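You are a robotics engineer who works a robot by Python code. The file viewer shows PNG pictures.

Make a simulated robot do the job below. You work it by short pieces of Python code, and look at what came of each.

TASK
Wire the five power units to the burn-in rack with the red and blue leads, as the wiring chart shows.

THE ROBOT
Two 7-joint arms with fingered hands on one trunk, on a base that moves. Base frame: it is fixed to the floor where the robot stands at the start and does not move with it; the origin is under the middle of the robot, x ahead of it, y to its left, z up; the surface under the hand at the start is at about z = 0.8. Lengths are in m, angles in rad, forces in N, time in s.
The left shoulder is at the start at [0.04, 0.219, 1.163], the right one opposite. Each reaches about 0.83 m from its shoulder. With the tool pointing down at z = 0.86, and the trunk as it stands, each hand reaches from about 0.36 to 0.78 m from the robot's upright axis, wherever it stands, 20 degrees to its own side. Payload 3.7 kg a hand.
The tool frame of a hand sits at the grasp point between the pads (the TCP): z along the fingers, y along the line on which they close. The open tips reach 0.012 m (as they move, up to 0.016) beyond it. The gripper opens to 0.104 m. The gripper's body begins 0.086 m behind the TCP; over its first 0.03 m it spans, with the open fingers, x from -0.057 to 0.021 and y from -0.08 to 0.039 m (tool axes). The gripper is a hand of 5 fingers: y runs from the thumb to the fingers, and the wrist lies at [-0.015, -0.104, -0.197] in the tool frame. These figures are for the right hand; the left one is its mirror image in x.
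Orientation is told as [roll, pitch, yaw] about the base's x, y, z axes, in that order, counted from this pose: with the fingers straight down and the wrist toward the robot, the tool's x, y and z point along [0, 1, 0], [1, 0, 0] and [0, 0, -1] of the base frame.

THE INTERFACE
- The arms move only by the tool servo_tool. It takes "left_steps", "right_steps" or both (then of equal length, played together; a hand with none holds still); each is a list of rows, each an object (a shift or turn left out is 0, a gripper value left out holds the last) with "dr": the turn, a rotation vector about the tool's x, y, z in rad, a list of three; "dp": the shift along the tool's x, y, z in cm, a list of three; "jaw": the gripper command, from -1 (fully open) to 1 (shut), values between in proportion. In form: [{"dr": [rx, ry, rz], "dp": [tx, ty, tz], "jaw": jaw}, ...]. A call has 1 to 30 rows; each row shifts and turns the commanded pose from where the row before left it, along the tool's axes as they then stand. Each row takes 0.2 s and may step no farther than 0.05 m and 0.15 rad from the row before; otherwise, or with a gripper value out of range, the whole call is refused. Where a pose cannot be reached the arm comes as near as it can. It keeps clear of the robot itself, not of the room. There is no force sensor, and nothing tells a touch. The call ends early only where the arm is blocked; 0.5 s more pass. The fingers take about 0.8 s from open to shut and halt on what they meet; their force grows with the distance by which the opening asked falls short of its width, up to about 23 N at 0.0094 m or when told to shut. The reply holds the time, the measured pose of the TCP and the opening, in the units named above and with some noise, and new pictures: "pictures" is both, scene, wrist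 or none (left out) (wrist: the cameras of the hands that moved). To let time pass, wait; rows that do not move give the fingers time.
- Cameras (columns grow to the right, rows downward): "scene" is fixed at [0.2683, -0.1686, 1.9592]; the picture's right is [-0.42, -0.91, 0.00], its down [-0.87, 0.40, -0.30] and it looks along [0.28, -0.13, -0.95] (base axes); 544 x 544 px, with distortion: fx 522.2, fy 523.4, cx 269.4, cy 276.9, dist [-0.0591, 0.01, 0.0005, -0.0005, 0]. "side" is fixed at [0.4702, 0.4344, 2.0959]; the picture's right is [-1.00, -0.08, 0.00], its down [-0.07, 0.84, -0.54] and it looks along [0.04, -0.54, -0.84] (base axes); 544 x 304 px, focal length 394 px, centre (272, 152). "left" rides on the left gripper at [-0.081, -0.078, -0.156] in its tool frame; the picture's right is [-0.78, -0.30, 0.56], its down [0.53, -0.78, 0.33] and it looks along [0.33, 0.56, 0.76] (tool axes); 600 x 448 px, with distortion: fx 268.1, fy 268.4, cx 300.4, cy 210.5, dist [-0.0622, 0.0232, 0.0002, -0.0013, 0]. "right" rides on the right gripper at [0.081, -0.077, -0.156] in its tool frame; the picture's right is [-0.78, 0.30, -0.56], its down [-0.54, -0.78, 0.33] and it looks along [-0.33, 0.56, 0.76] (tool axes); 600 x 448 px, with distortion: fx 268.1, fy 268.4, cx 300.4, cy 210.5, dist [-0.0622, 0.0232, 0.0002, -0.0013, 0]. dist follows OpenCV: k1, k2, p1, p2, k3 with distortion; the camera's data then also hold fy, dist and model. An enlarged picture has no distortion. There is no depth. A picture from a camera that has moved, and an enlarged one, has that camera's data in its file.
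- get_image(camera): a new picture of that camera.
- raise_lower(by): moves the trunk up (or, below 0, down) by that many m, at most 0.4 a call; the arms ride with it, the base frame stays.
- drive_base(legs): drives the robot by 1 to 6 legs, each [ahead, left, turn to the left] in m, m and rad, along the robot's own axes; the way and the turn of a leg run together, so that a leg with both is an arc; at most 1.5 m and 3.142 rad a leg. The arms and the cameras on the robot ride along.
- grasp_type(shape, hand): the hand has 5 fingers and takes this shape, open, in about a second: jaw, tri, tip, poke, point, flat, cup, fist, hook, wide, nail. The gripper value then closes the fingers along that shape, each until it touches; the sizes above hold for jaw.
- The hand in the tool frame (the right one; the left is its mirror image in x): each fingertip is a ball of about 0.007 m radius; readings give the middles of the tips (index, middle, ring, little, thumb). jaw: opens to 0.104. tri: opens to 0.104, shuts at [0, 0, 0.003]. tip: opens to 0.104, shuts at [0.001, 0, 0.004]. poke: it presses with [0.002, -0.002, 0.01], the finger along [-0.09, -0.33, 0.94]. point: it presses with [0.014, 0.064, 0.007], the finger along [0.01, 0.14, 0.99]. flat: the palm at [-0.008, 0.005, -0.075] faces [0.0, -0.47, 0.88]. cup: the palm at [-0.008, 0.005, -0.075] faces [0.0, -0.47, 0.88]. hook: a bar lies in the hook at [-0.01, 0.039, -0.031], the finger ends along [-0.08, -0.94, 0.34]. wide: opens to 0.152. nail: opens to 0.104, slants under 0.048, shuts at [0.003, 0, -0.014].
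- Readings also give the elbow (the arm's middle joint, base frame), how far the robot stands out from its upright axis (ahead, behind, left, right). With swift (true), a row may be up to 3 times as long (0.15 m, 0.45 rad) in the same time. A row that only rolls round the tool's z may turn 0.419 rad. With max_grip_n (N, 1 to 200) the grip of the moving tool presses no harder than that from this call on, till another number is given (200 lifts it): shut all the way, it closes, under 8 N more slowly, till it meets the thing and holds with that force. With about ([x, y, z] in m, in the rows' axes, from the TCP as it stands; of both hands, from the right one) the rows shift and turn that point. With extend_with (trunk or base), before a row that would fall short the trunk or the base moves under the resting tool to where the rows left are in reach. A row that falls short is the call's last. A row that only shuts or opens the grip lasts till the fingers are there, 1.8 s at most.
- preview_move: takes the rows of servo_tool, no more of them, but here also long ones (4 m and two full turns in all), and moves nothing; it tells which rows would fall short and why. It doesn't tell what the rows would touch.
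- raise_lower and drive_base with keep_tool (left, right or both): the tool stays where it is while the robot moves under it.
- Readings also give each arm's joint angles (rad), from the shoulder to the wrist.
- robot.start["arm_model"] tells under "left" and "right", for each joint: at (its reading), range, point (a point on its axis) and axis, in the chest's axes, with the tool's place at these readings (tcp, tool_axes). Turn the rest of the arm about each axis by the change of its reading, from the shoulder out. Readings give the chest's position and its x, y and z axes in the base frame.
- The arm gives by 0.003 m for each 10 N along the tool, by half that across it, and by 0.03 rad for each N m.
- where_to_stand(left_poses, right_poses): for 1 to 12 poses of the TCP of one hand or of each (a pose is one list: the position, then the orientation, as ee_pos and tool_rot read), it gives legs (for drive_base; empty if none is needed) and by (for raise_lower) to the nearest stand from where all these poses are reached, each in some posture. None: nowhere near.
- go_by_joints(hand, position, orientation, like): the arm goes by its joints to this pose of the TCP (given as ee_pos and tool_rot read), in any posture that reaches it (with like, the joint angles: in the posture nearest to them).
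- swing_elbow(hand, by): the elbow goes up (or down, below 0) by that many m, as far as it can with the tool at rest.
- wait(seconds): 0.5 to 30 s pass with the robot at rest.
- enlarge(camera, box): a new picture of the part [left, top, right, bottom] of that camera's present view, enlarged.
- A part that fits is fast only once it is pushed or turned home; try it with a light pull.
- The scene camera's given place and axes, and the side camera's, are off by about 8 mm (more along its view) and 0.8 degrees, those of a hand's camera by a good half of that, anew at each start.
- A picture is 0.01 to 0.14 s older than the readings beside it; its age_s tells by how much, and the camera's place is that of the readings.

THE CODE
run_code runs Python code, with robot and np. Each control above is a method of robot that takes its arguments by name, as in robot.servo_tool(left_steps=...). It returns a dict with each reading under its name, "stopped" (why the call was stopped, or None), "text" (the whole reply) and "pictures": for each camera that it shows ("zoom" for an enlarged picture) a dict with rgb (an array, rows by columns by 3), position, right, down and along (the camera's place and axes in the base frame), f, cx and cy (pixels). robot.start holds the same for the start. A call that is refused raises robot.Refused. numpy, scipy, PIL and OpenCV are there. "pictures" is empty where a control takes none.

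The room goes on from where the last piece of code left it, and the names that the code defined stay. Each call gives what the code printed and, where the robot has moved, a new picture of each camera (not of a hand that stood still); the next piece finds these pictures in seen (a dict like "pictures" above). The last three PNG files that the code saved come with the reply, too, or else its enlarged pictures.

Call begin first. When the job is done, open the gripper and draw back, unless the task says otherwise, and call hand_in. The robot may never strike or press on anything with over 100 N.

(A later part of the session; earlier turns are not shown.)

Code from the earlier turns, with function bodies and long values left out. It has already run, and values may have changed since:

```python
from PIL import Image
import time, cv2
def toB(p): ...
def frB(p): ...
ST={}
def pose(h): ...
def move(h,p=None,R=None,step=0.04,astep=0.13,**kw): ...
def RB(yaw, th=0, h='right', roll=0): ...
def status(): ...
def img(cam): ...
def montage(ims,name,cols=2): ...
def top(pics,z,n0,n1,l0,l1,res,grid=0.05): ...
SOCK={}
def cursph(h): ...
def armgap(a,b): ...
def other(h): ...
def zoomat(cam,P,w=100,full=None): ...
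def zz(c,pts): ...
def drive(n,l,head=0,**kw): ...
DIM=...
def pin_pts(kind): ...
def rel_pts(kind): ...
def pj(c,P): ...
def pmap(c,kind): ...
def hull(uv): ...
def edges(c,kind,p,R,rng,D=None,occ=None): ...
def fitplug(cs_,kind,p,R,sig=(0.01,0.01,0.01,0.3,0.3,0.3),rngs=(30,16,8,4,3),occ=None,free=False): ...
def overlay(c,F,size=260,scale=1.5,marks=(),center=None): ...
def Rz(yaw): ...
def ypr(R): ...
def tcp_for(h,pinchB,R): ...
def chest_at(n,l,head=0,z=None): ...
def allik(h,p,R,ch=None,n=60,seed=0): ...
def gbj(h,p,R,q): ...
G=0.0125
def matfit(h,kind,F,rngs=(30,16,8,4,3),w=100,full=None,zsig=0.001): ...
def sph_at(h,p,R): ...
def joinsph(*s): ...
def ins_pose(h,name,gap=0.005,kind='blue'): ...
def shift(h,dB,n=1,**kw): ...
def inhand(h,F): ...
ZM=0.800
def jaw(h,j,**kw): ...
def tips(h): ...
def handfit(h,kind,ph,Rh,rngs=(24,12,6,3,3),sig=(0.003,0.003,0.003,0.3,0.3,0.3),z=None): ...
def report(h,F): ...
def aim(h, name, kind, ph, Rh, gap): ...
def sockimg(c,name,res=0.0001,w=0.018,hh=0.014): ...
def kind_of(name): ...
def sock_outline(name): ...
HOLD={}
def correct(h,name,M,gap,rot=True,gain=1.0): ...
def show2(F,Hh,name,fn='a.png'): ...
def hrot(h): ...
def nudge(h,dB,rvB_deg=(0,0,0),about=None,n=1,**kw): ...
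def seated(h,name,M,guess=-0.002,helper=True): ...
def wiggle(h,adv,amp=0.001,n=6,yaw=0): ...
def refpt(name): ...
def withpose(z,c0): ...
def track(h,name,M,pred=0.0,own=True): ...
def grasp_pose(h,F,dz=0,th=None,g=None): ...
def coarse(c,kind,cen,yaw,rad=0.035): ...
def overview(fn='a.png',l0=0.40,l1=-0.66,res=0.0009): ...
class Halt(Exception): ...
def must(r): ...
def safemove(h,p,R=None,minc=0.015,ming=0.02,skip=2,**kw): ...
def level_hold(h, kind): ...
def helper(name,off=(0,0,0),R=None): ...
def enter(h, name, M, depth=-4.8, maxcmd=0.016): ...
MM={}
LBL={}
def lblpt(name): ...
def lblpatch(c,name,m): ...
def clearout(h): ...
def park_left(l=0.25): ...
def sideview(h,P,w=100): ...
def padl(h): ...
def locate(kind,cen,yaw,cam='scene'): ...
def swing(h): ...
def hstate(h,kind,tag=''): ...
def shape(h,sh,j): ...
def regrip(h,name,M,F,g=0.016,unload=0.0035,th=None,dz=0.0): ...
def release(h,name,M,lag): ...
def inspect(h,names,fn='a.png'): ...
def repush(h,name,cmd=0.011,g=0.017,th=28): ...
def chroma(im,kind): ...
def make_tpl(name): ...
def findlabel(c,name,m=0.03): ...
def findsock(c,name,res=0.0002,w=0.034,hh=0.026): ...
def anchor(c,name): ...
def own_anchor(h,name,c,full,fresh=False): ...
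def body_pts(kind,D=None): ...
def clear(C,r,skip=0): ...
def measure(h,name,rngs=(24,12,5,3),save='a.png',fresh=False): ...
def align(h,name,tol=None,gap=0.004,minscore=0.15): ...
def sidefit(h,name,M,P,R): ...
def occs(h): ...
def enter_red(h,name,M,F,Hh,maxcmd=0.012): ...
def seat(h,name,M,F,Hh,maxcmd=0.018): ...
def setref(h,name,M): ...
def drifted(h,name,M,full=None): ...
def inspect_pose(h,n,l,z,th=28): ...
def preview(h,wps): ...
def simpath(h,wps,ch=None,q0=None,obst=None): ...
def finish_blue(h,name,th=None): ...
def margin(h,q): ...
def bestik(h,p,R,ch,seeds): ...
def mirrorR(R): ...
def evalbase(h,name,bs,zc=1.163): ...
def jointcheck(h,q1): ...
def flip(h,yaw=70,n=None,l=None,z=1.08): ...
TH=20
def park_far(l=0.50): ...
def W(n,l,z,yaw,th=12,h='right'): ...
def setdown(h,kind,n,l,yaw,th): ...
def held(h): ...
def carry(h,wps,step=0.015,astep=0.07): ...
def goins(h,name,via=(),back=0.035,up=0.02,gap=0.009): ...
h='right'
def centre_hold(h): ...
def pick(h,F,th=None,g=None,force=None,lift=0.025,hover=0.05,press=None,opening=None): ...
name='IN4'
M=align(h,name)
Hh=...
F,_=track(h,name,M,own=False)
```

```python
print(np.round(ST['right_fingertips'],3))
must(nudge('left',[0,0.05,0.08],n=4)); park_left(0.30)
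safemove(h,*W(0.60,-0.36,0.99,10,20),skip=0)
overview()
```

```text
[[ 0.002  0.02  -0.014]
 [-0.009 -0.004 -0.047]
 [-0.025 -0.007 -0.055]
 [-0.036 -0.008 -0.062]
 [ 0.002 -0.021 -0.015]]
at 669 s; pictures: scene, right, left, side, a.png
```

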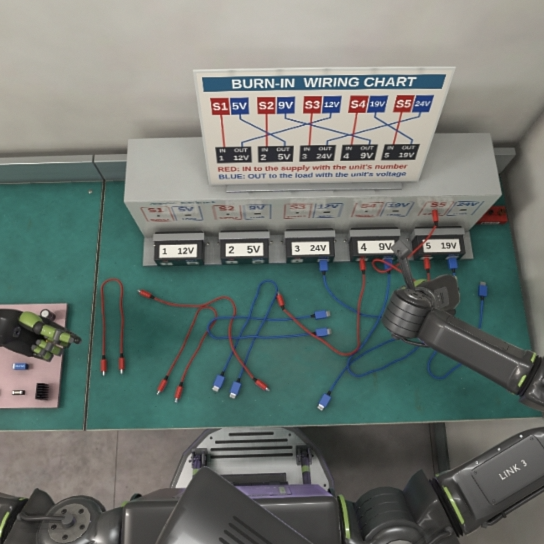

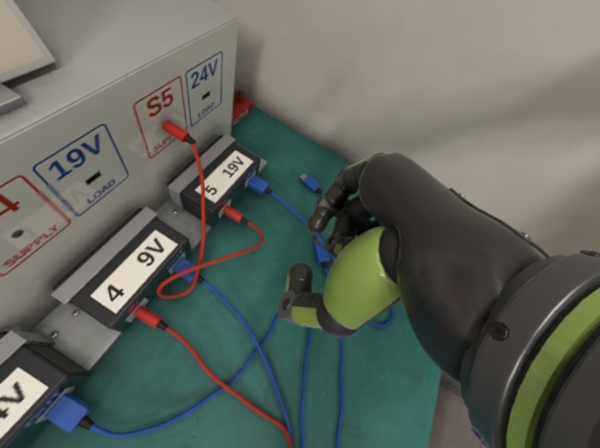

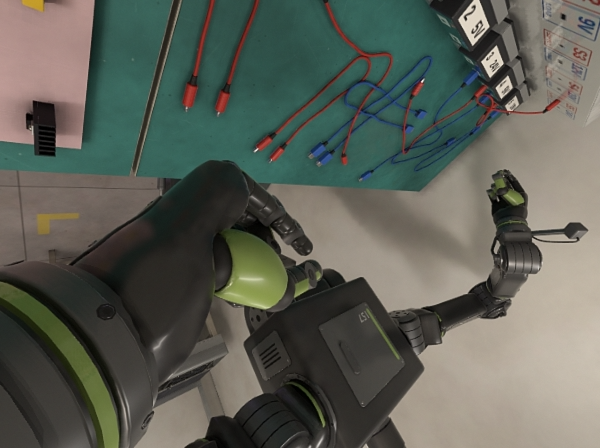

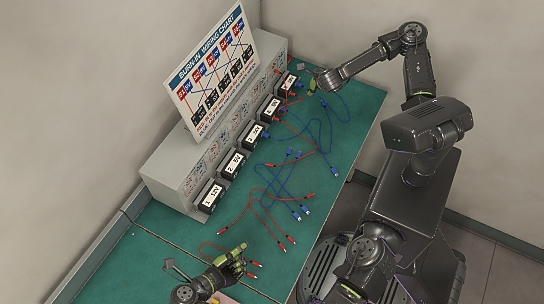

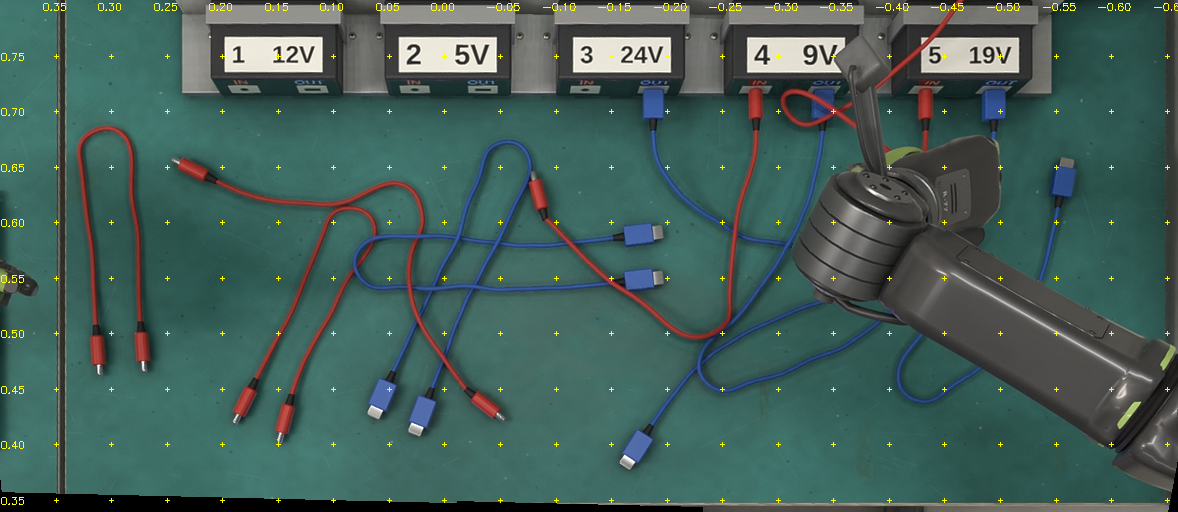

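```python
F=locate('red',[0.627,-0.084],14)
safemove(h,*W(0.60,-0.12,0.95,14,20),skip=0); safemove(h,*grasp_pose(h,F,0.05,20,0.0135),skip=0)
F=matfit(h,'red',F,rngs=(40,20,8,4,3))
z=zoomat(h,F['p'],w=160)
Image.fromarray(top([z],0.803,0.57,0.69,-0.02,-0.14,0.0002,0.02)).save('a.png')
```

```text
located [ 0.6371 -0.0809  0.8058] [15.3 -0.1 -0. ] [53] [0.32]
mat fit [ 0.6384 -0.08    0.8072] [15.3  0.5  0. ] [65] [0.3]
at 673 s; pictures: scene, right, side, a.png
```

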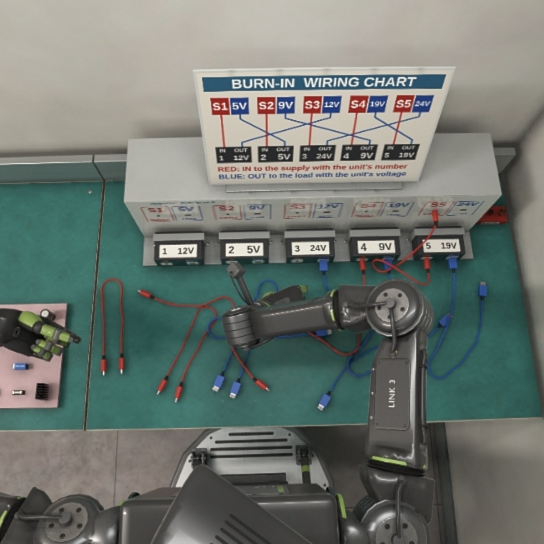

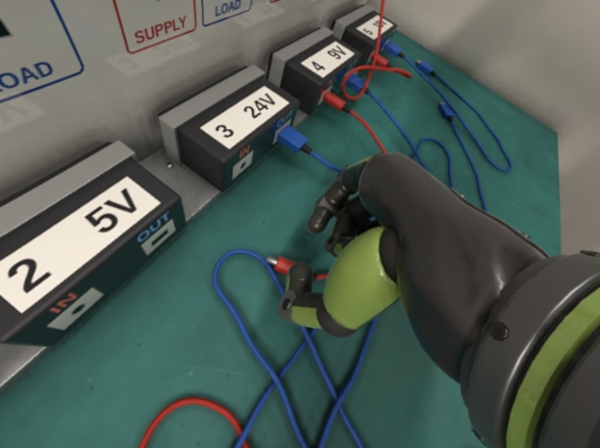

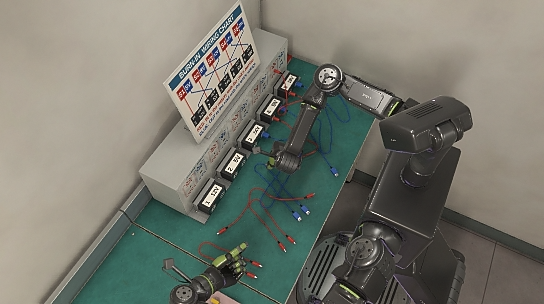

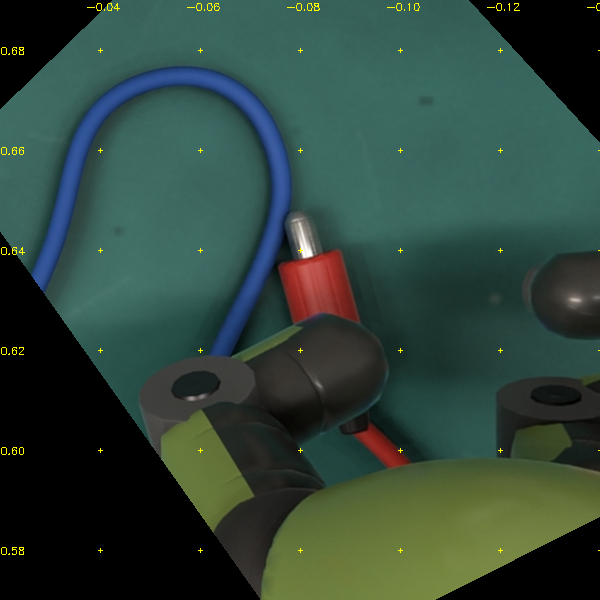

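```python
LAT=0.0
def grasp_pose(h,F,dz=0,th=None,g=None):
    yaw=ypr(F['R'])[0]; R=RB(yaw,TH if th is None else th,h); pin=toB(F['p']-(G if g is None else g)*F['R'][:,0]+LAT*F['R'][:,1]); pin[2]=ZM+0.0078+dz
    return tcp_for(h,pin,R),R
LAT=-0.002
try: H=pick(h,F,th=20,force=5,press=0.0015,g=0.014,opening=0.65)
finally: LAT=0.0
```

```text
mat fit [ 0.6378 -0.0816  0.8064] [15.3 -0.  -0. ] [93] [0.24]
mat fit [ 0.6372 -0.0825  0.8066] [15.3 -0.3 -0. ] [112] [0.36]
pad-shoulder in plug axes [-12.8  -1.1   1.9] pad z 0.808
plug [ 0.6369 -0.0804  0.829 ] ypr [13.5 -0.8 -0.2] n [69] [0.36] idx in plug [-13.   -9.7   2.7] thumb [-14.8  11.3   3.7] gap 0.0045
at 679 s; pictures: scene, right, side, a.png
```

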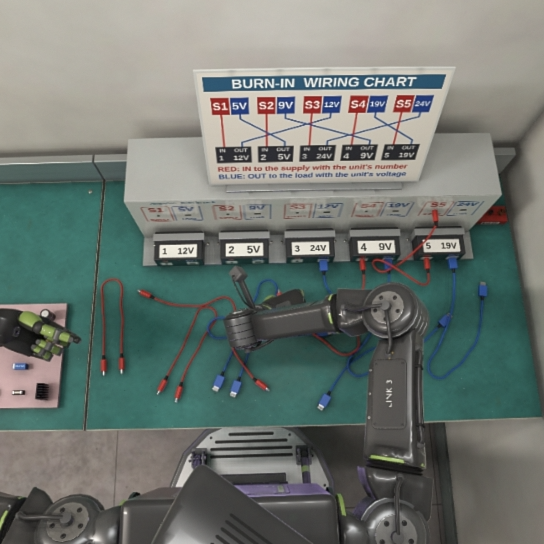

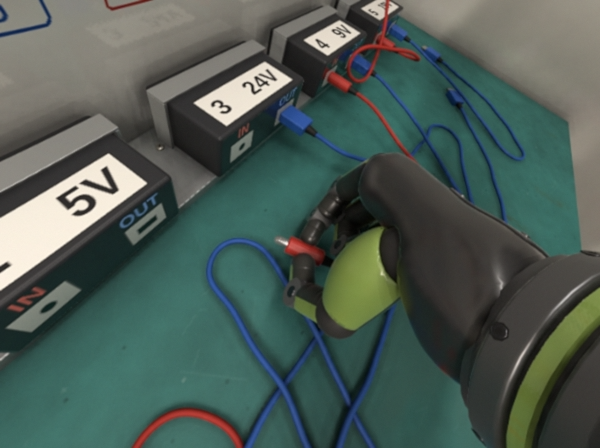

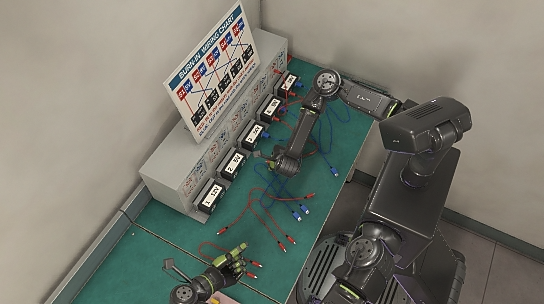

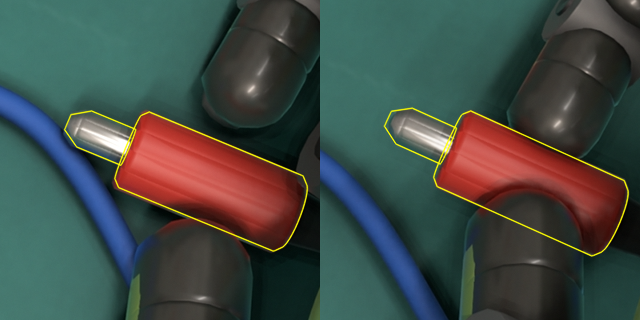

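```python
carry(h,[W(0.635,-0.125,ZM+0.022,14,20)],step=0.012)
must(move(h,*W(0.635,-0.125,ZM+0.0105,14,20),step=0.004)); jaw(h,0.66); must(move(h,*W(0.635,-0.125,ZM+0.0058,14,20),step=0.003))
p,R=pose(h); H0=handfit(h,'red',*HOLD[h],rngs=(40,24,12,6,3),sig=(0.004,0.004,0.003,0.02,0.02,0.1)); HOLD[h]=inhand(h,H0); report(h,H0); print(toB(p+R@padl(h)))
jaw(h,1,max_grip_n=5); must(shift(h,[0,0,0.025],n=4)); centre_hold(h)
H=handfit(h,'red',*HOLD[h],sig=(0.002,0.002,0.001,0.03,0.02,0.15)); HOLD[h]=inhand(h,H); report(h,H)
montage([overlay(H0['cams'][0],H0,400,0.8),overlay(H['cams'][0],H,400,0.8)],'a.png'); print(tips(h))
```

```text
plug [ 0.6472 -0.115   0.8047] ypr [18.5 -0.8 -0.1] n [108] [0.17] idx in plug [-13.1 -19.6   3.2] thumb [-11.3  13.7   4.5] gap 0.0183
[ 0.6365 -0.123   0.8084]
plug [ 0.6503 -0.119   0.8278] ypr [18.3 -0.8 -0.2] n [58] [0.76] idx in plug [-15.3 -11.    1.5] thumb [-13.7  11.6   3.6] gap 0.0071
gap 0.0071 idx [ 0.0027  0.0101 -0.0128] th [ 0.0033 -0.0126 -0.0147]
at 686 s; pictures: scene, right, side, a.png
```

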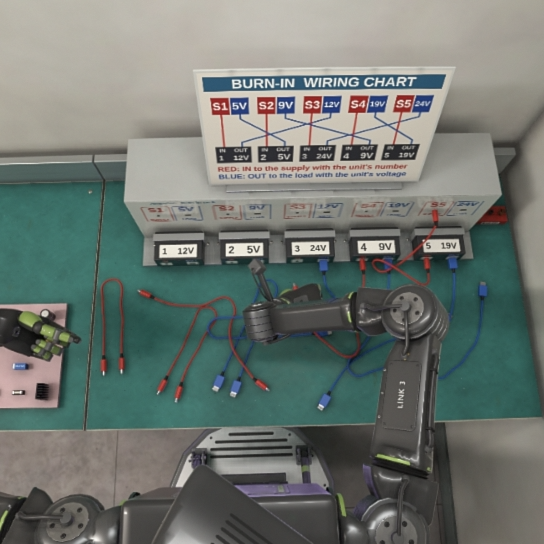

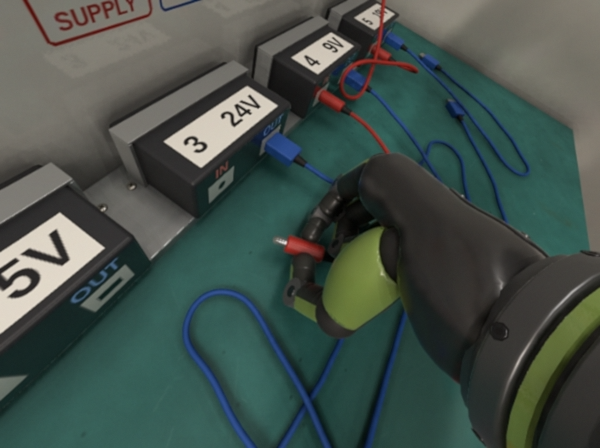

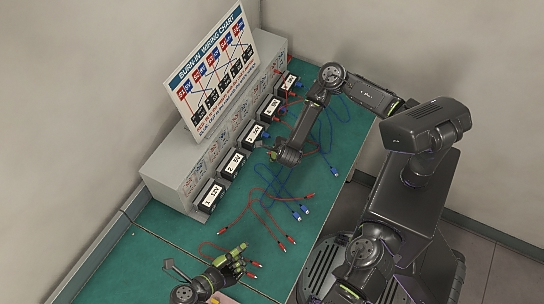

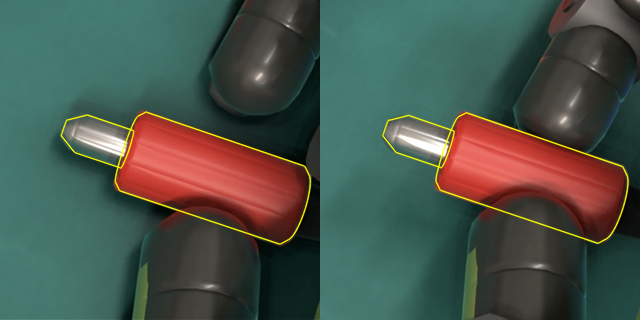

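```python
name='S4'; print(evalbase('right',name,(0.1456,-0.001,0)))
goins(h,name,via=[W(0.645,-0.17,0.86,8,20),W(0.67,-0.24,0.91,0,20)],up=0.005,gap=0.016)
helper(name,off=[-0.03,0,0])
M=align(h,name,gap=0.015)
```

```text
(0.4, 0.5)
anchor score 0.09 [-0.2  0.8 -0.4]
plug [ 0.764  -0.2751  0.9278] ypr [-4.5 -1.2 -0. ] n [72] [0.68] idx in plug [-16.4 -10.2   0.8] thumb [-16.3  12.5   2.8] gap 0.0069
S4 BLIND tip [-15.26  -1.74   0.36] ypr [-5.2 -1.7  0. ] n [76, 4] [0.67, 2.09] shifts [-0.3  0.8 -0.4] [-1.   0.7 -2.3] [0.15, 0.24] ph [16.  -2.  -9.2]
Traceback (most recent call last):
  File "code118", line 4, in <module>
    M=align(h,name,gap=0.015)
  File "code71", line 5, in align
    if min(c['score'] for c in M['cams'])<minscore or max(np.linalg.norm(c['shift']) for c in M['cams'])>0.006 or min(M['n'])<(20 if kind=='blue' else 7): raise Halt('doubtful measure')
                                                                                                                                                           ^^^^^^^^^^^^^^^^^^^^^^^^^^^^^^
Halt: doubtful measure
at 693 s; pictures: scene, right, left, side, a.png
```

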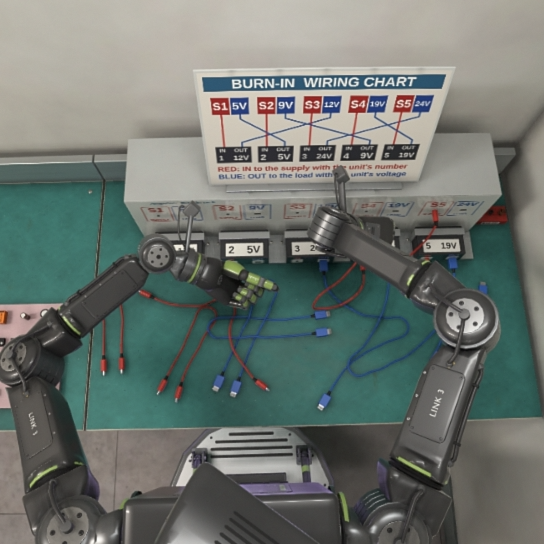

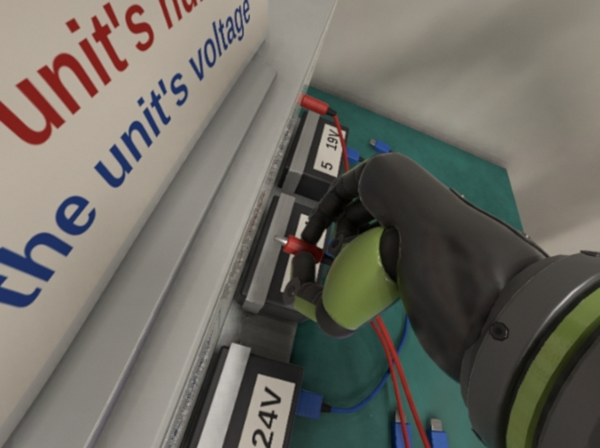

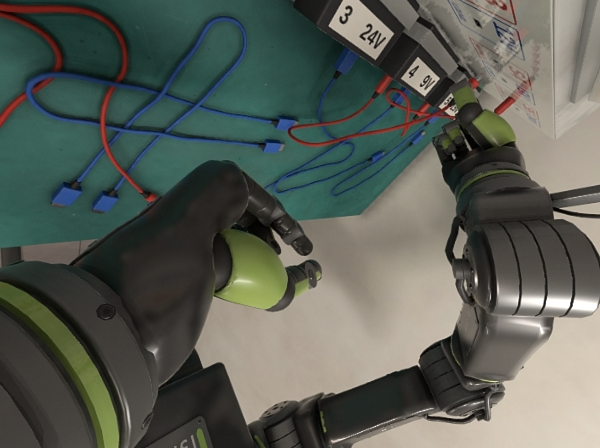

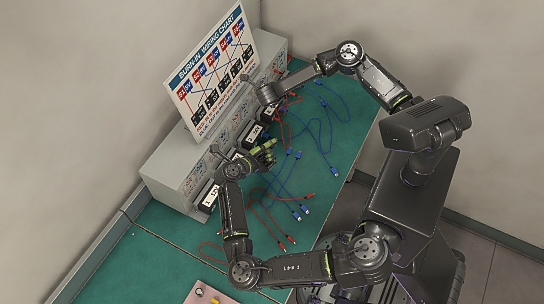

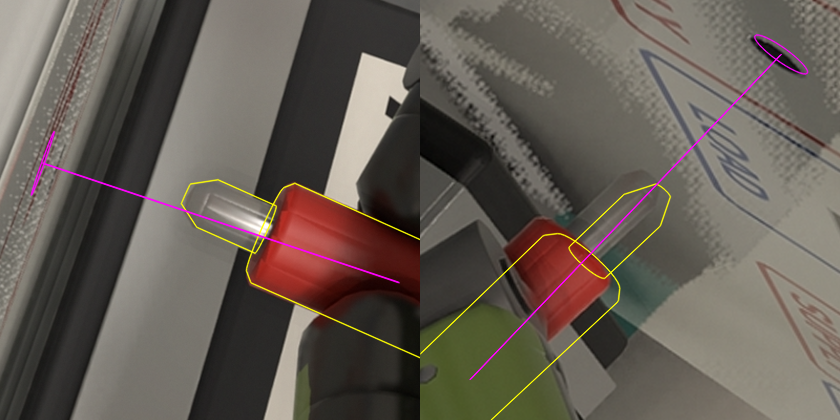

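```python
def measure(h,name,rngs=(24,12,5,3),save='a.png',fresh=False):
    kind=kind_of(name); p,R=pose(h); ph,Rh=HOLD[h]; P=p+R@ph; RR=R@Rh
    T=(frB(SOCK[name])+P-0.015*RR[:,0])/2; full=img(h); c0=zoomat(h,T,full=full)
    a=anchor(c0,name)
    if name[0] in 'IO' and (a['score']<0.3 or (h,name) not in LBL or fresh): a=own_anchor(h,name,c0,full,fresh)
    blind=a['score']<0.15
    if blind: d=MM[name]['d0'] if name in MM else frB([-0.0003,0.0008,-0.0004]); a=dict(c0,position=c0['position']+d,shift=d,score=0.151)
    cs_=[a,anchor(zoomat(other(h),T),name)]
    d0=cs_[0]['shift']; oc=[(q+d0,r) for q,r in occs(h)]
    F0=fitplug(cs_[:1],kind,P+d0,RR,sig=(0.002,0.002,0.0003,0.005,0.002,0.2),rngs=rngs,occ=oc)
    u=F0['p']-cs_[0]['position']; u/=np.linalg.norm(u); best=None
    for s in (0,0.002,-0.002,0.004,0.006):
        F=fitplug(cs_,kind,F0['p']+s*u,F0['R'],sig=(0.004,0.004,0.004,0.015,0.1 if kind=='blue' else 0.015,0.2),rngs=(24,12,6,3) if s==0 else (12,6,3),occ=oc)
        sc=F['n'][1]/(0.6+F['med'][1]) if F['n'][1] else 0
        if best is None or sc>best[0]: best=(sc,F)
        if F['n'][1]>=(35 if kind=='blue' else 16) and F['med'][1]<0.7: break
    F=best[1]
    tip=toB(F['p']+DIM[kind]['pl']*F['R'][:,0])-SOCK[name]; F['tip']=tip; F['d0']=d0; F['blind']=blind
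    print(name,'BLIND' if blind else '','tip',(tip*1000).round(2),'ypr',ypr(F['R']),'n',F['n'],F['med'],'shifts',*[(toB(c['shift'])*1000).round(1) for c in cs_],[round(c['score'],2) for c in cs_],'ph',(R.T@(F['p']-d0-p)*1000).round(1))
    if save:
        ax=frB(SOCK[name]+np.array([[0,0,0],[-0.04,0,0]]))
        montage([overlay(c,F,sz,420/sz,marks=[sock_outline(name),ax],center=T) for c,sz in zip(cs_,(400,250))],save)
    return F
M=align(h,name,gap=0.015)
```

```text
S4 BLIND tip [-15.24  -1.64   0.5 ] ypr [-5.1 -1.8  0. ] n [74, 5] [0.7, 1.97] shifts [-0.3  0.8 -0.4] [-1.   0.7 -2.3] [0.15, 0.23] ph [16.1 -2.1 -9.3]
Traceback (most recent call last):
  File "code119", line 24, in <module>
    M=align(h,name,gap=0.015)
  File "code71", line 5, in align
    if min(c['score'] for c in M['cams'])<minscore or max(np.linalg.norm(c['shift']) for c in M['cams'])>0.006 or min(M['n'])<(20 if kind=='blue' else 7): raise Halt('doubtful measure')
                                                                                                                                                           ^^^^^^^^^^^^^^^^^^^^^^^^^^^^^^
Halt: doubtful measure
at 693 s; pictures: a.png
```

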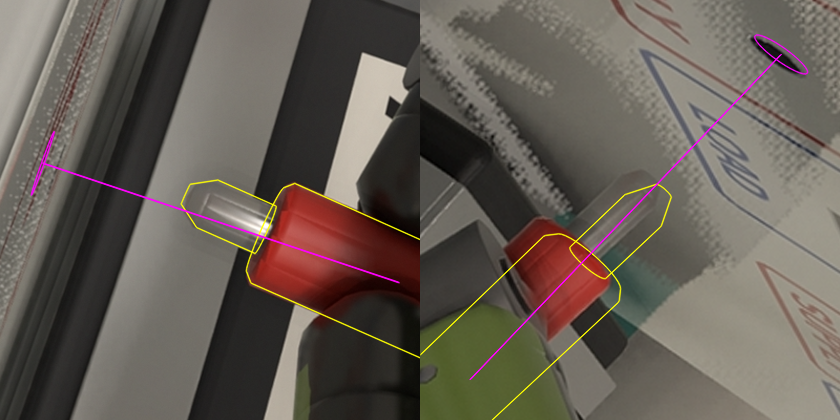

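```python
M=MM[name]; p,R=pose(h); u=M['p']-M['cams'][0]['position']; u/=np.linalg.norm(u)
M['p']=M['p']+0.0028*u; HOLD[h]=(R.T@(M['p']-M['d0']-p),R.T@M['R'])
y=ypr(M['R'])[0]; Mc=dict(M,R=Rz(y),p=M['p']+DIM['red']['pl']*(M['R'][:,0]-Rz(y)[:,0]))
correct(h,name,Mc,0.016); M=measure(h,name); print(clear(*cursph('left')))
```

```text
S4 BLIND tip [-15.27   1.02   0.18] ypr [ 1.1 -2.1  0.1] n [49, 36] [1.16, 0.25] shifts [-0.3  0.8 -0.4] [-0.9  0.7 -2.1] [0.15, 0.22] ph [15.3  0.1 -3.9]
(0.0649, 'rack')
at 695 s; pictures: scene, right, side, a.png
```

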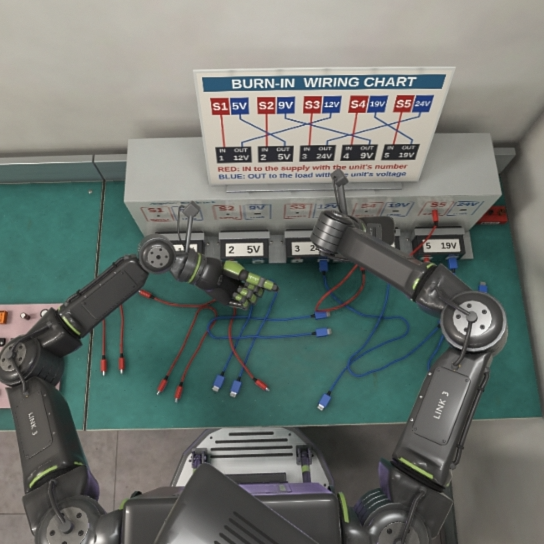

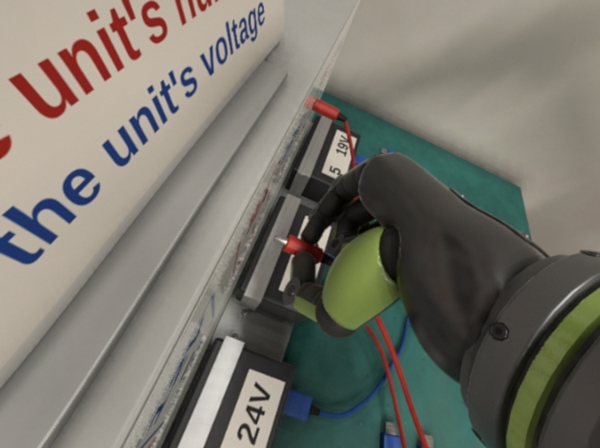

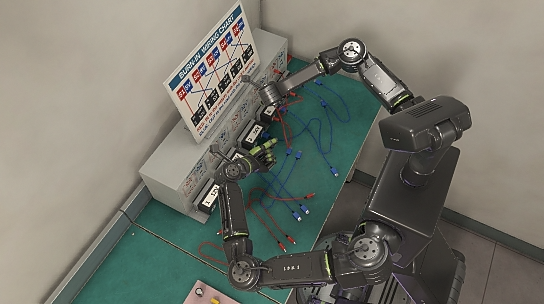

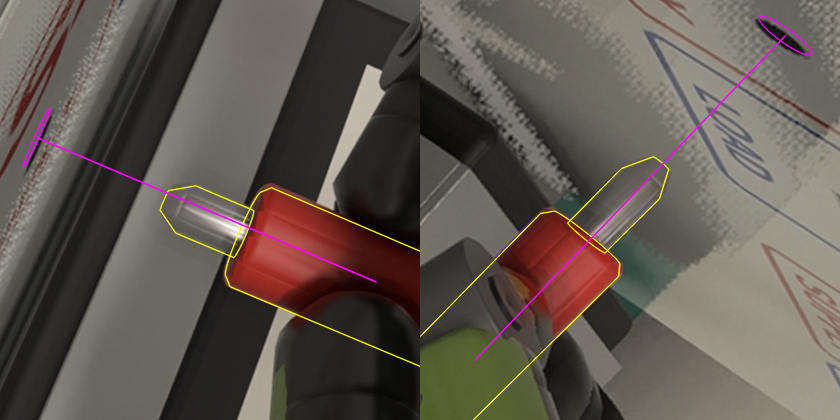

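```python
p,R=pose(h); HOLD[h]=(R.T@(M['p']-M['d0']-p),R.T@M['R']); M=measure(h,name); MM[name]=M
c=M['cams'][0]; s=SOCK[name]
im=top([c],s[2],s[0]-0.035,s[0]+0.006,s[1]+0.012,s[1]-0.012,0.00005,0)
cv2.line(im,(240,0),(240,820),(255,0,255),1); cv2.line(im,(0,120),(480,120),(0,255,255),1)
for d in(-1,1): cv2.line(im,(240+d*60,100),(240+d*60,140),(255,0,255),1); cv2.line(im,(240+d*116,600),(240+d*116,700),(255,0,255),1)
Image.fromarray(im).save('b.png')
```

```text
S4 BLIND tip [-15.24   1.09   0.39] ypr [ 1.4 -2.6  0.1] n [47, 37] [1.27, 0.1] shifts [-0.3  0.8 -0.4] [-1.   0.6 -2. ] [0.15, 0.25] ph [15.3  0.1 -4. ]
at 695 s; pictures: a.png, b.png
```

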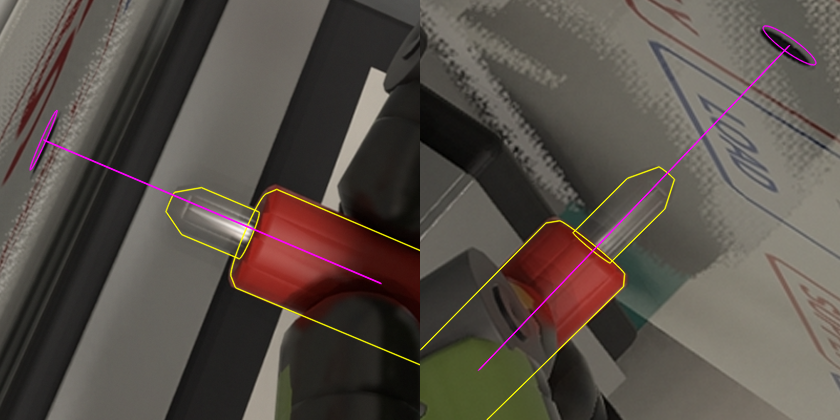

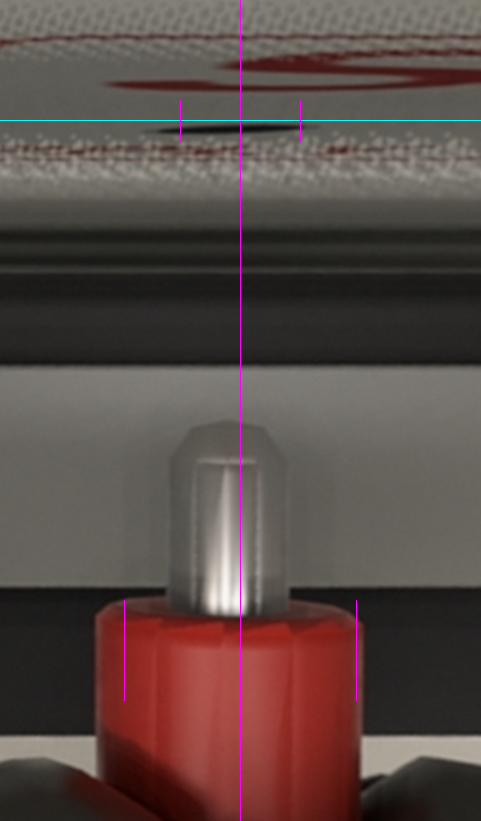

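```python
setref(h,name,M); d=-M['tip'][0]-0.003
nudge(h,[d,0,0],n=4); F,Hh=track(h,name,M,d); show2(F,Hh,name,'b.png')
if abs(F['sh'][2])>0.9: nudge(h,[0,0,-0.0007*F['sh'][2]]); F,Hh=track(h,name,M)
F,Hh=enter_red(h,name,M,F,Hh)
```

```text
sh [-13.    0.9  -0.9] pitch -3.4 [29] drift [0. 0. 0.] | own yaw 1.5 pad-sh [-14.5  -0.    5.7] [53] | tcp [ 761.3 -273.1  917.8] gap 0.0069
  sh [-12.8   1.   -0.2] pitch -3.2 [37] drift [0. 0. 0.] | own yaw 1.9 pad-sh [-15.9   0.    5. ] [48] | tcp [ 760.4 -274.2  917.9] gap 0.0069
  sh [-8.2  1.  -0. ] pitch -1.7 [29] drift [-0.1 -0.   0. ] | own yaw -1.0 pad-sh [-14.   -1.3   5.1] [62] | tcp [ 767.  -273.9  920. ] gap 0.0069
  sh [-8.1  1.   0. ] pitch -1.3 [32] drift [-0.1  0.  -0.1] | own yaw -0.4 pad-sh [-14.   -1.4   4.9] [63] | tcp [ 767.3 -273.9  920.3] gap 0.0064
  sh [-7.2  1.   0.1] pitch -1.2 [35] drift [-0.2 -0.1  0.1] | own yaw 0.3 pad-sh [-15.   -0.9   4.5] [63] | tcp [ 766.7 -273.5  919.7] gap 0.0059
  sh [-5.8  1.  -0. ] pitch -1.8 [34] drift [-0.5 -0.2  0.3] | own yaw -0.5 pad-sh [-14.2  -0.4   4.3] [62] | tcp [ 768.7 -272.8  919.9] gap 0.0058
  sh [-5.2  1.   0.7] pitch 0.1 [32] drift [-0.4 -0.3  0.4] | own yaw 0.6 pad-sh [-13.9  -0.1   4. ] [62] | tcp [ 769.9 -272.7  920.7] gap 0.0059
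  sh [-4.8  1.   0.5] pitch 0.3 [30] drift [-0.6 -0.4  0.4] | own yaw 0.6 pad-sh [-13.4  -0.3   3.7] [50] | tcp [ 771.  -273.5  918.8] gap 0.0058
at 701 s; pictures: scene, right, side, b.png, a.png
```

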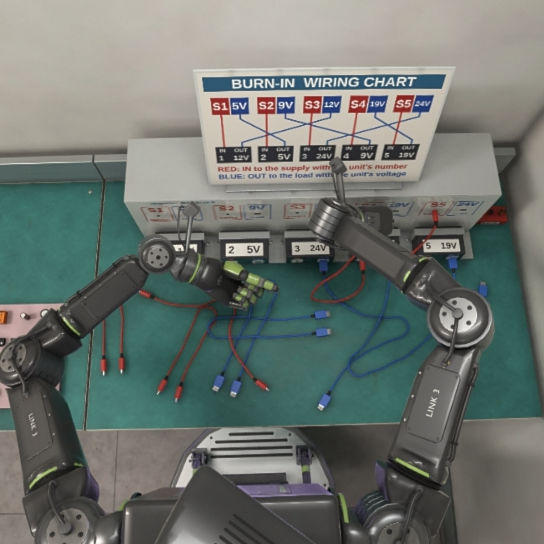

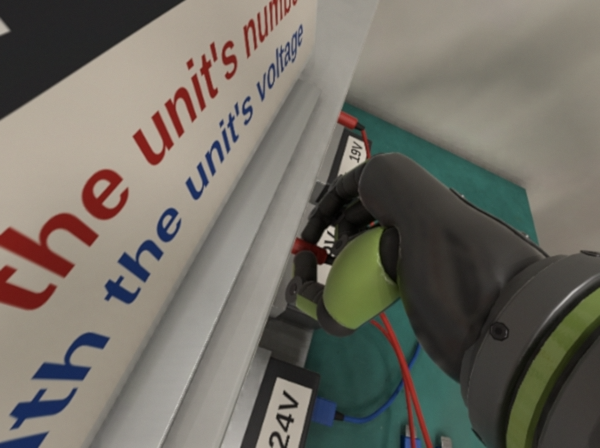

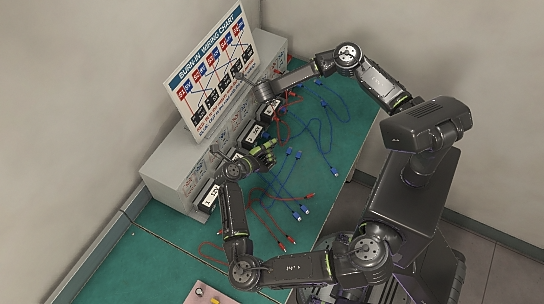

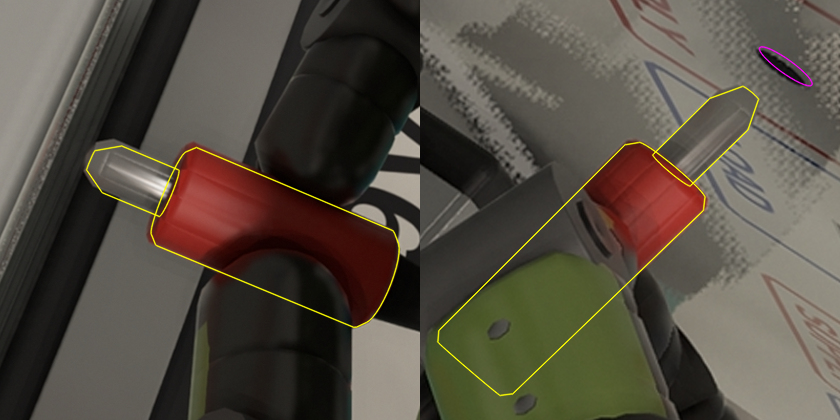

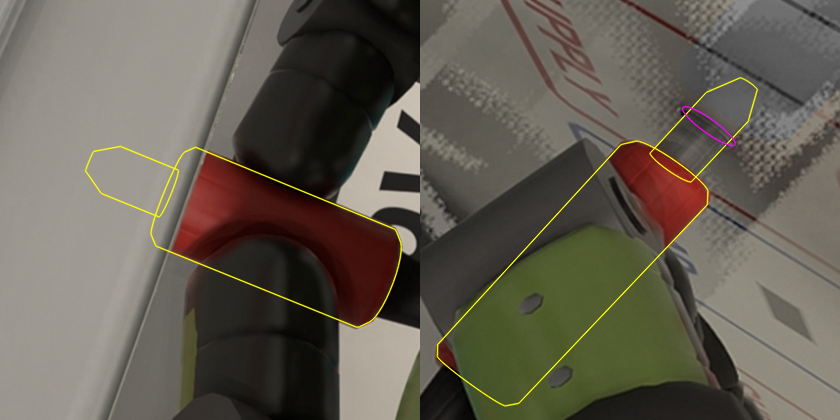

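```python
def seat_red(h,name,M,F,Hh,maxcmd=0.017):
    sg=1 if h=='right' else -1; cmd=0; sh0=F['sh'][0]
    while cmd<maxcmd:
        y=ypr(Hh['R'])[0]; prev=F['sh'][0]; d=0.003 if cmd<0.008 else 0.002
        nudge(h,[d,float(np.clip(y*0.0002,-0.0008,0.0008))+0.0001*sg,0],[0,0,-0.7*sg]); cmd+=d; F,Hh=track(h,name,M,0.0005 if prev<-1 else 0)
        lag=cmd*1000-(min(F['sh'][0],0)-sh0)
        if F['sh'][0]>-1.2 and prev>-1.2 and lag>7.5: break
        if lag>11.5: print('high lag'); break
    print('cmd',round(cmd,4),'lag',round(lag,1),tips(h)); show2(F,Hh,name,'b.png'); return F,Hh,lag
F,Hh=regrip(h,name,M,F,g=0.0165,unload=0.003,th=21,dz=0.0038); print(tips(h))
F,Hh,lag=seat_red(h,name,M,F,Hh)
```

```text
sh [-4.7  1.   0.4] pitch 0.4 [44] drift [-0.2 -0.   0. ] | own yaw -1.5 pad-sh [-16.2   1.    3.6] [92] | tcp [ 767.7 -273.   918.2] gap 0.024
  sh [-4.8  1.  -0.1] pitch -1.5 [41] drift [-0.   0.1 -0.2] | own yaw -2.3 pad-sh [-16.    0.4   3.3] [56] | tcp [ 767.8 -273.1  917.8] gap 0.0068
gap 0.0068 idx [ 0.0046  0.0076 -0.014 ] th [ 0.0033 -0.0127 -0.0162]
  sh [-4.8  1.  -0.1] pitch -2.1 [39] drift [-0.3 -0.2  0.2] | own yaw -2.3 pad-sh [-16.5  -0.4   3. ] [56] | tcp [ 767.8 -273.2  918. ] gap 0.0045
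  sh [-4.7  1.   0.1] pitch -2.8 [45] drift [-0.7 -0.5  0.6] | own yaw -0.3 pad-sh [-16.5  -0.6   3.1] [48] | tcp [ 768.2 -274.3  917.8] gap 0.0044
  sh [-2.2  1.1 -0. ] pitch -2.9 [40] drift [-0.5 -0.4  0.4] | own yaw -0.3 pad-sh [-15.1  -0.2   2.9] [39] | tcp [ 771.7 -274.7  916.8] gap 0.0044
  sh [-0.5  1.1  0.1] pitch -2.5 [30] drift [-0.4 -0.3  0.4] | own yaw 3.3 pad-sh [-13.7   0.2   2.9] [29] | tcp [ 774.8 -273.   917.9] gap 0.0044
  sh [-0.4  1.1  0.3] pitch -2.3 [28] drift [-0.9 -0.6  0.7] | own yaw 1.0 pad-sh [-14.2  -0.4   2.9] [32] | tcp [ 774.9 -272.9  918. ] gap 0.0044
cmd 0.013 lag 8.6 gap 0.0044 idx [ 0.0034  0.0092 -0.013 ] th [ 0.0005 -0.0114 -0.0159]
at 708 s; pictures: scene, right, side, b.png
```

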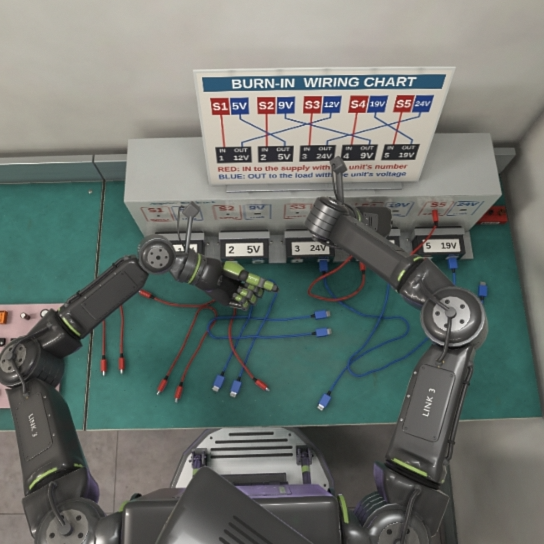

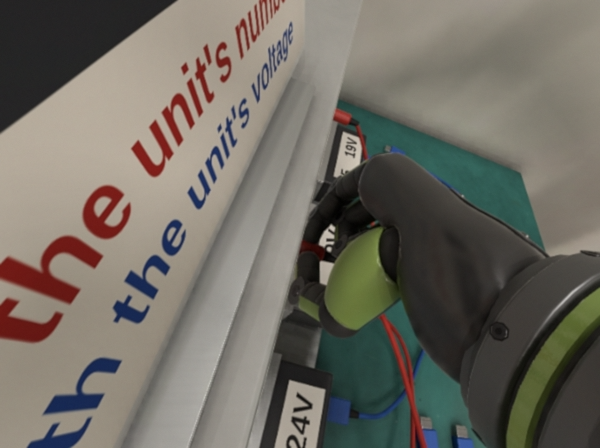

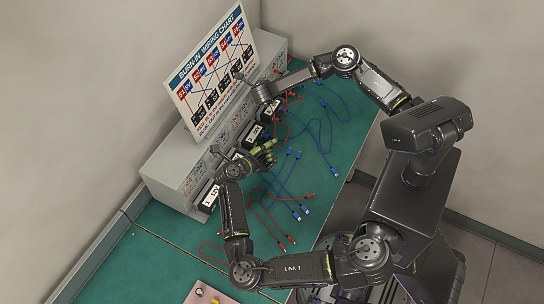

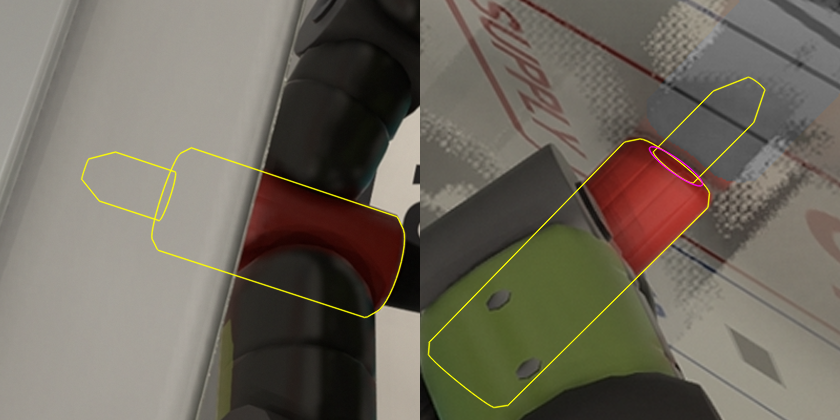

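```python
release(h,name,M,lag); F,_=track(h,name,M,own=False); clearout(h)
must(nudge('left',[-0.03,0.06,0.03],n=3))
inspect_pose(h,0.755,-0.27,1.14); inspect(h,['S4','IN4','OUT4','S5'])
```

```text
sh [-0.3  1.2 -0.1] pitch -2.2 [40] drift [-0.2 -0.   0. ]  | tcp [ 769.3 -273.2  920.6] gap 0.025
camera at [ 0.7587 -0.2664  1.1401]
at 716 s; pictures: scene, right, left, side, a.png
```

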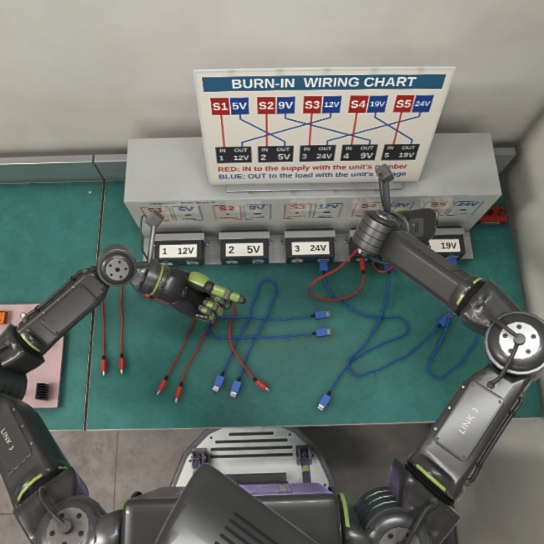

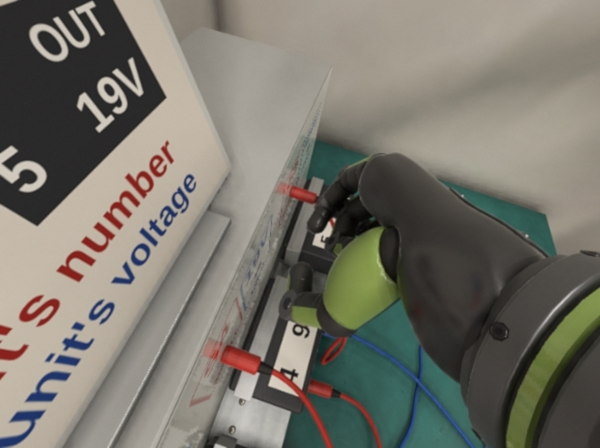

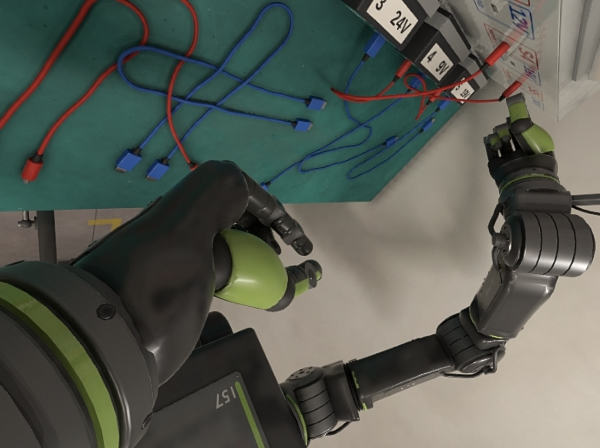

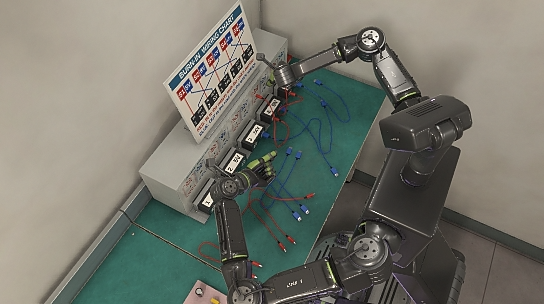

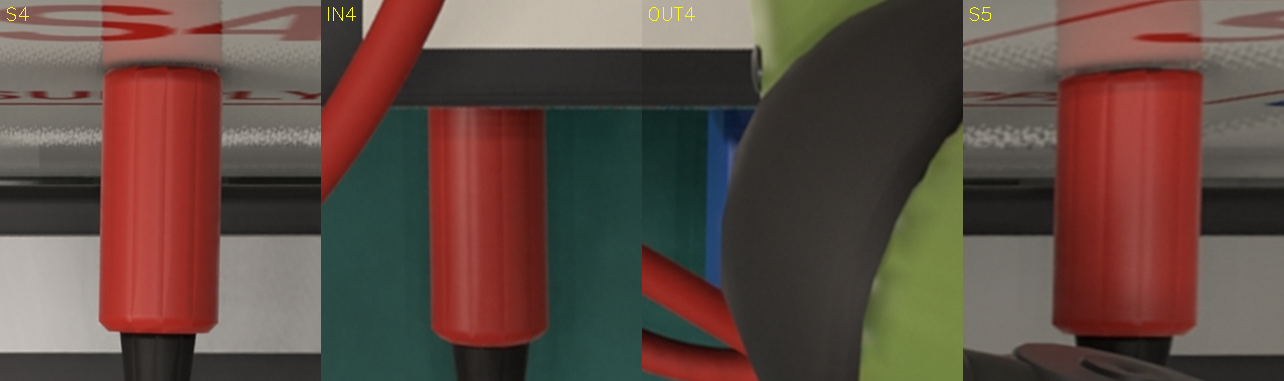

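```python
safemove(h,*W(0.62,-0.33,1.0,0,27),skip=0); shape(h,'tip',0.5); TH=27
F=locate('blue',[0.638,-0.555],-13,'right')
wps=[grasp_pose(h,F,0.12,27),grasp_pose(h,F,0,27),W(0.60,-0.50,0.90,-5,27),W(0.66,-0.38,0.95,0,27),W(0.775,-0.3377,0.93,-3,27)]
simpath(h,wps); print(preview(h,wps)); print(evalbase(h,'19V',(0.1456,-0.001,0))); status()
```

```text
located [ 0.6505 -0.5593  0.8048] [-10.1  -0.2   0.3] [66] [0.07]
    [ 0.64 -0.56  0.93] (0.062, 'wall') 0.21 0.0 [ 1.98  1.3  -2.27  1.71 -2.31  1.34 -0.64]
    [ 0.64 -0.56  0.81] (0.0232, 'table') 0.37 0.0 [ 1.67  1.15 -2.35  1.55 -2.41  1.1  -0.35]
    [ 0.6 -0.5  0.9] (0.0417, 'table') 0.33 0.0 [ 1.95  1.37 -2.32  1.97 -2.43  1.4  -0.51]
    [ 0.66 -0.38  0.95] (0.0771, 'wall') 0.22 0.0 [ 1.95  1.01 -2.2   1.96 -2.22  1.54 -0.39]
    [ 0.77 -0.34  0.93] (0.0052, 'rack') 0.19 0.0 [ 1.78  0.63 -2.12  1.41 -2.09  1.43 -0.46]
every row is in reach
(0.37, 0.54)
left B [ 0.5646 -0.0017  1.0414] z [-0.35 -0.92  0.18] x [-0.94  0.33 -0.12] gap 0.0075 tip elb [0.413 0.417 1.068] q [ 1.16  0.73 -1.17  1.71  2.24 -1.11  1.87]
right B [ 0.6247 -0.3318  0.9854] z [ 0.46  0.   -0.89] x [0.89 0.   0.46] gap 0.0205 tip elb [ 0.367 -0.465  1.24 ] q [ 2.01  0.96 -2.13  2.13 -2.11  1.71 -0.27]
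base B [ 0.1456 -0.001 ] head 0.3 chest z 1.1627 t 720.0
at 720 s; pictures: scene, right, side, 2001_zoom.png
```

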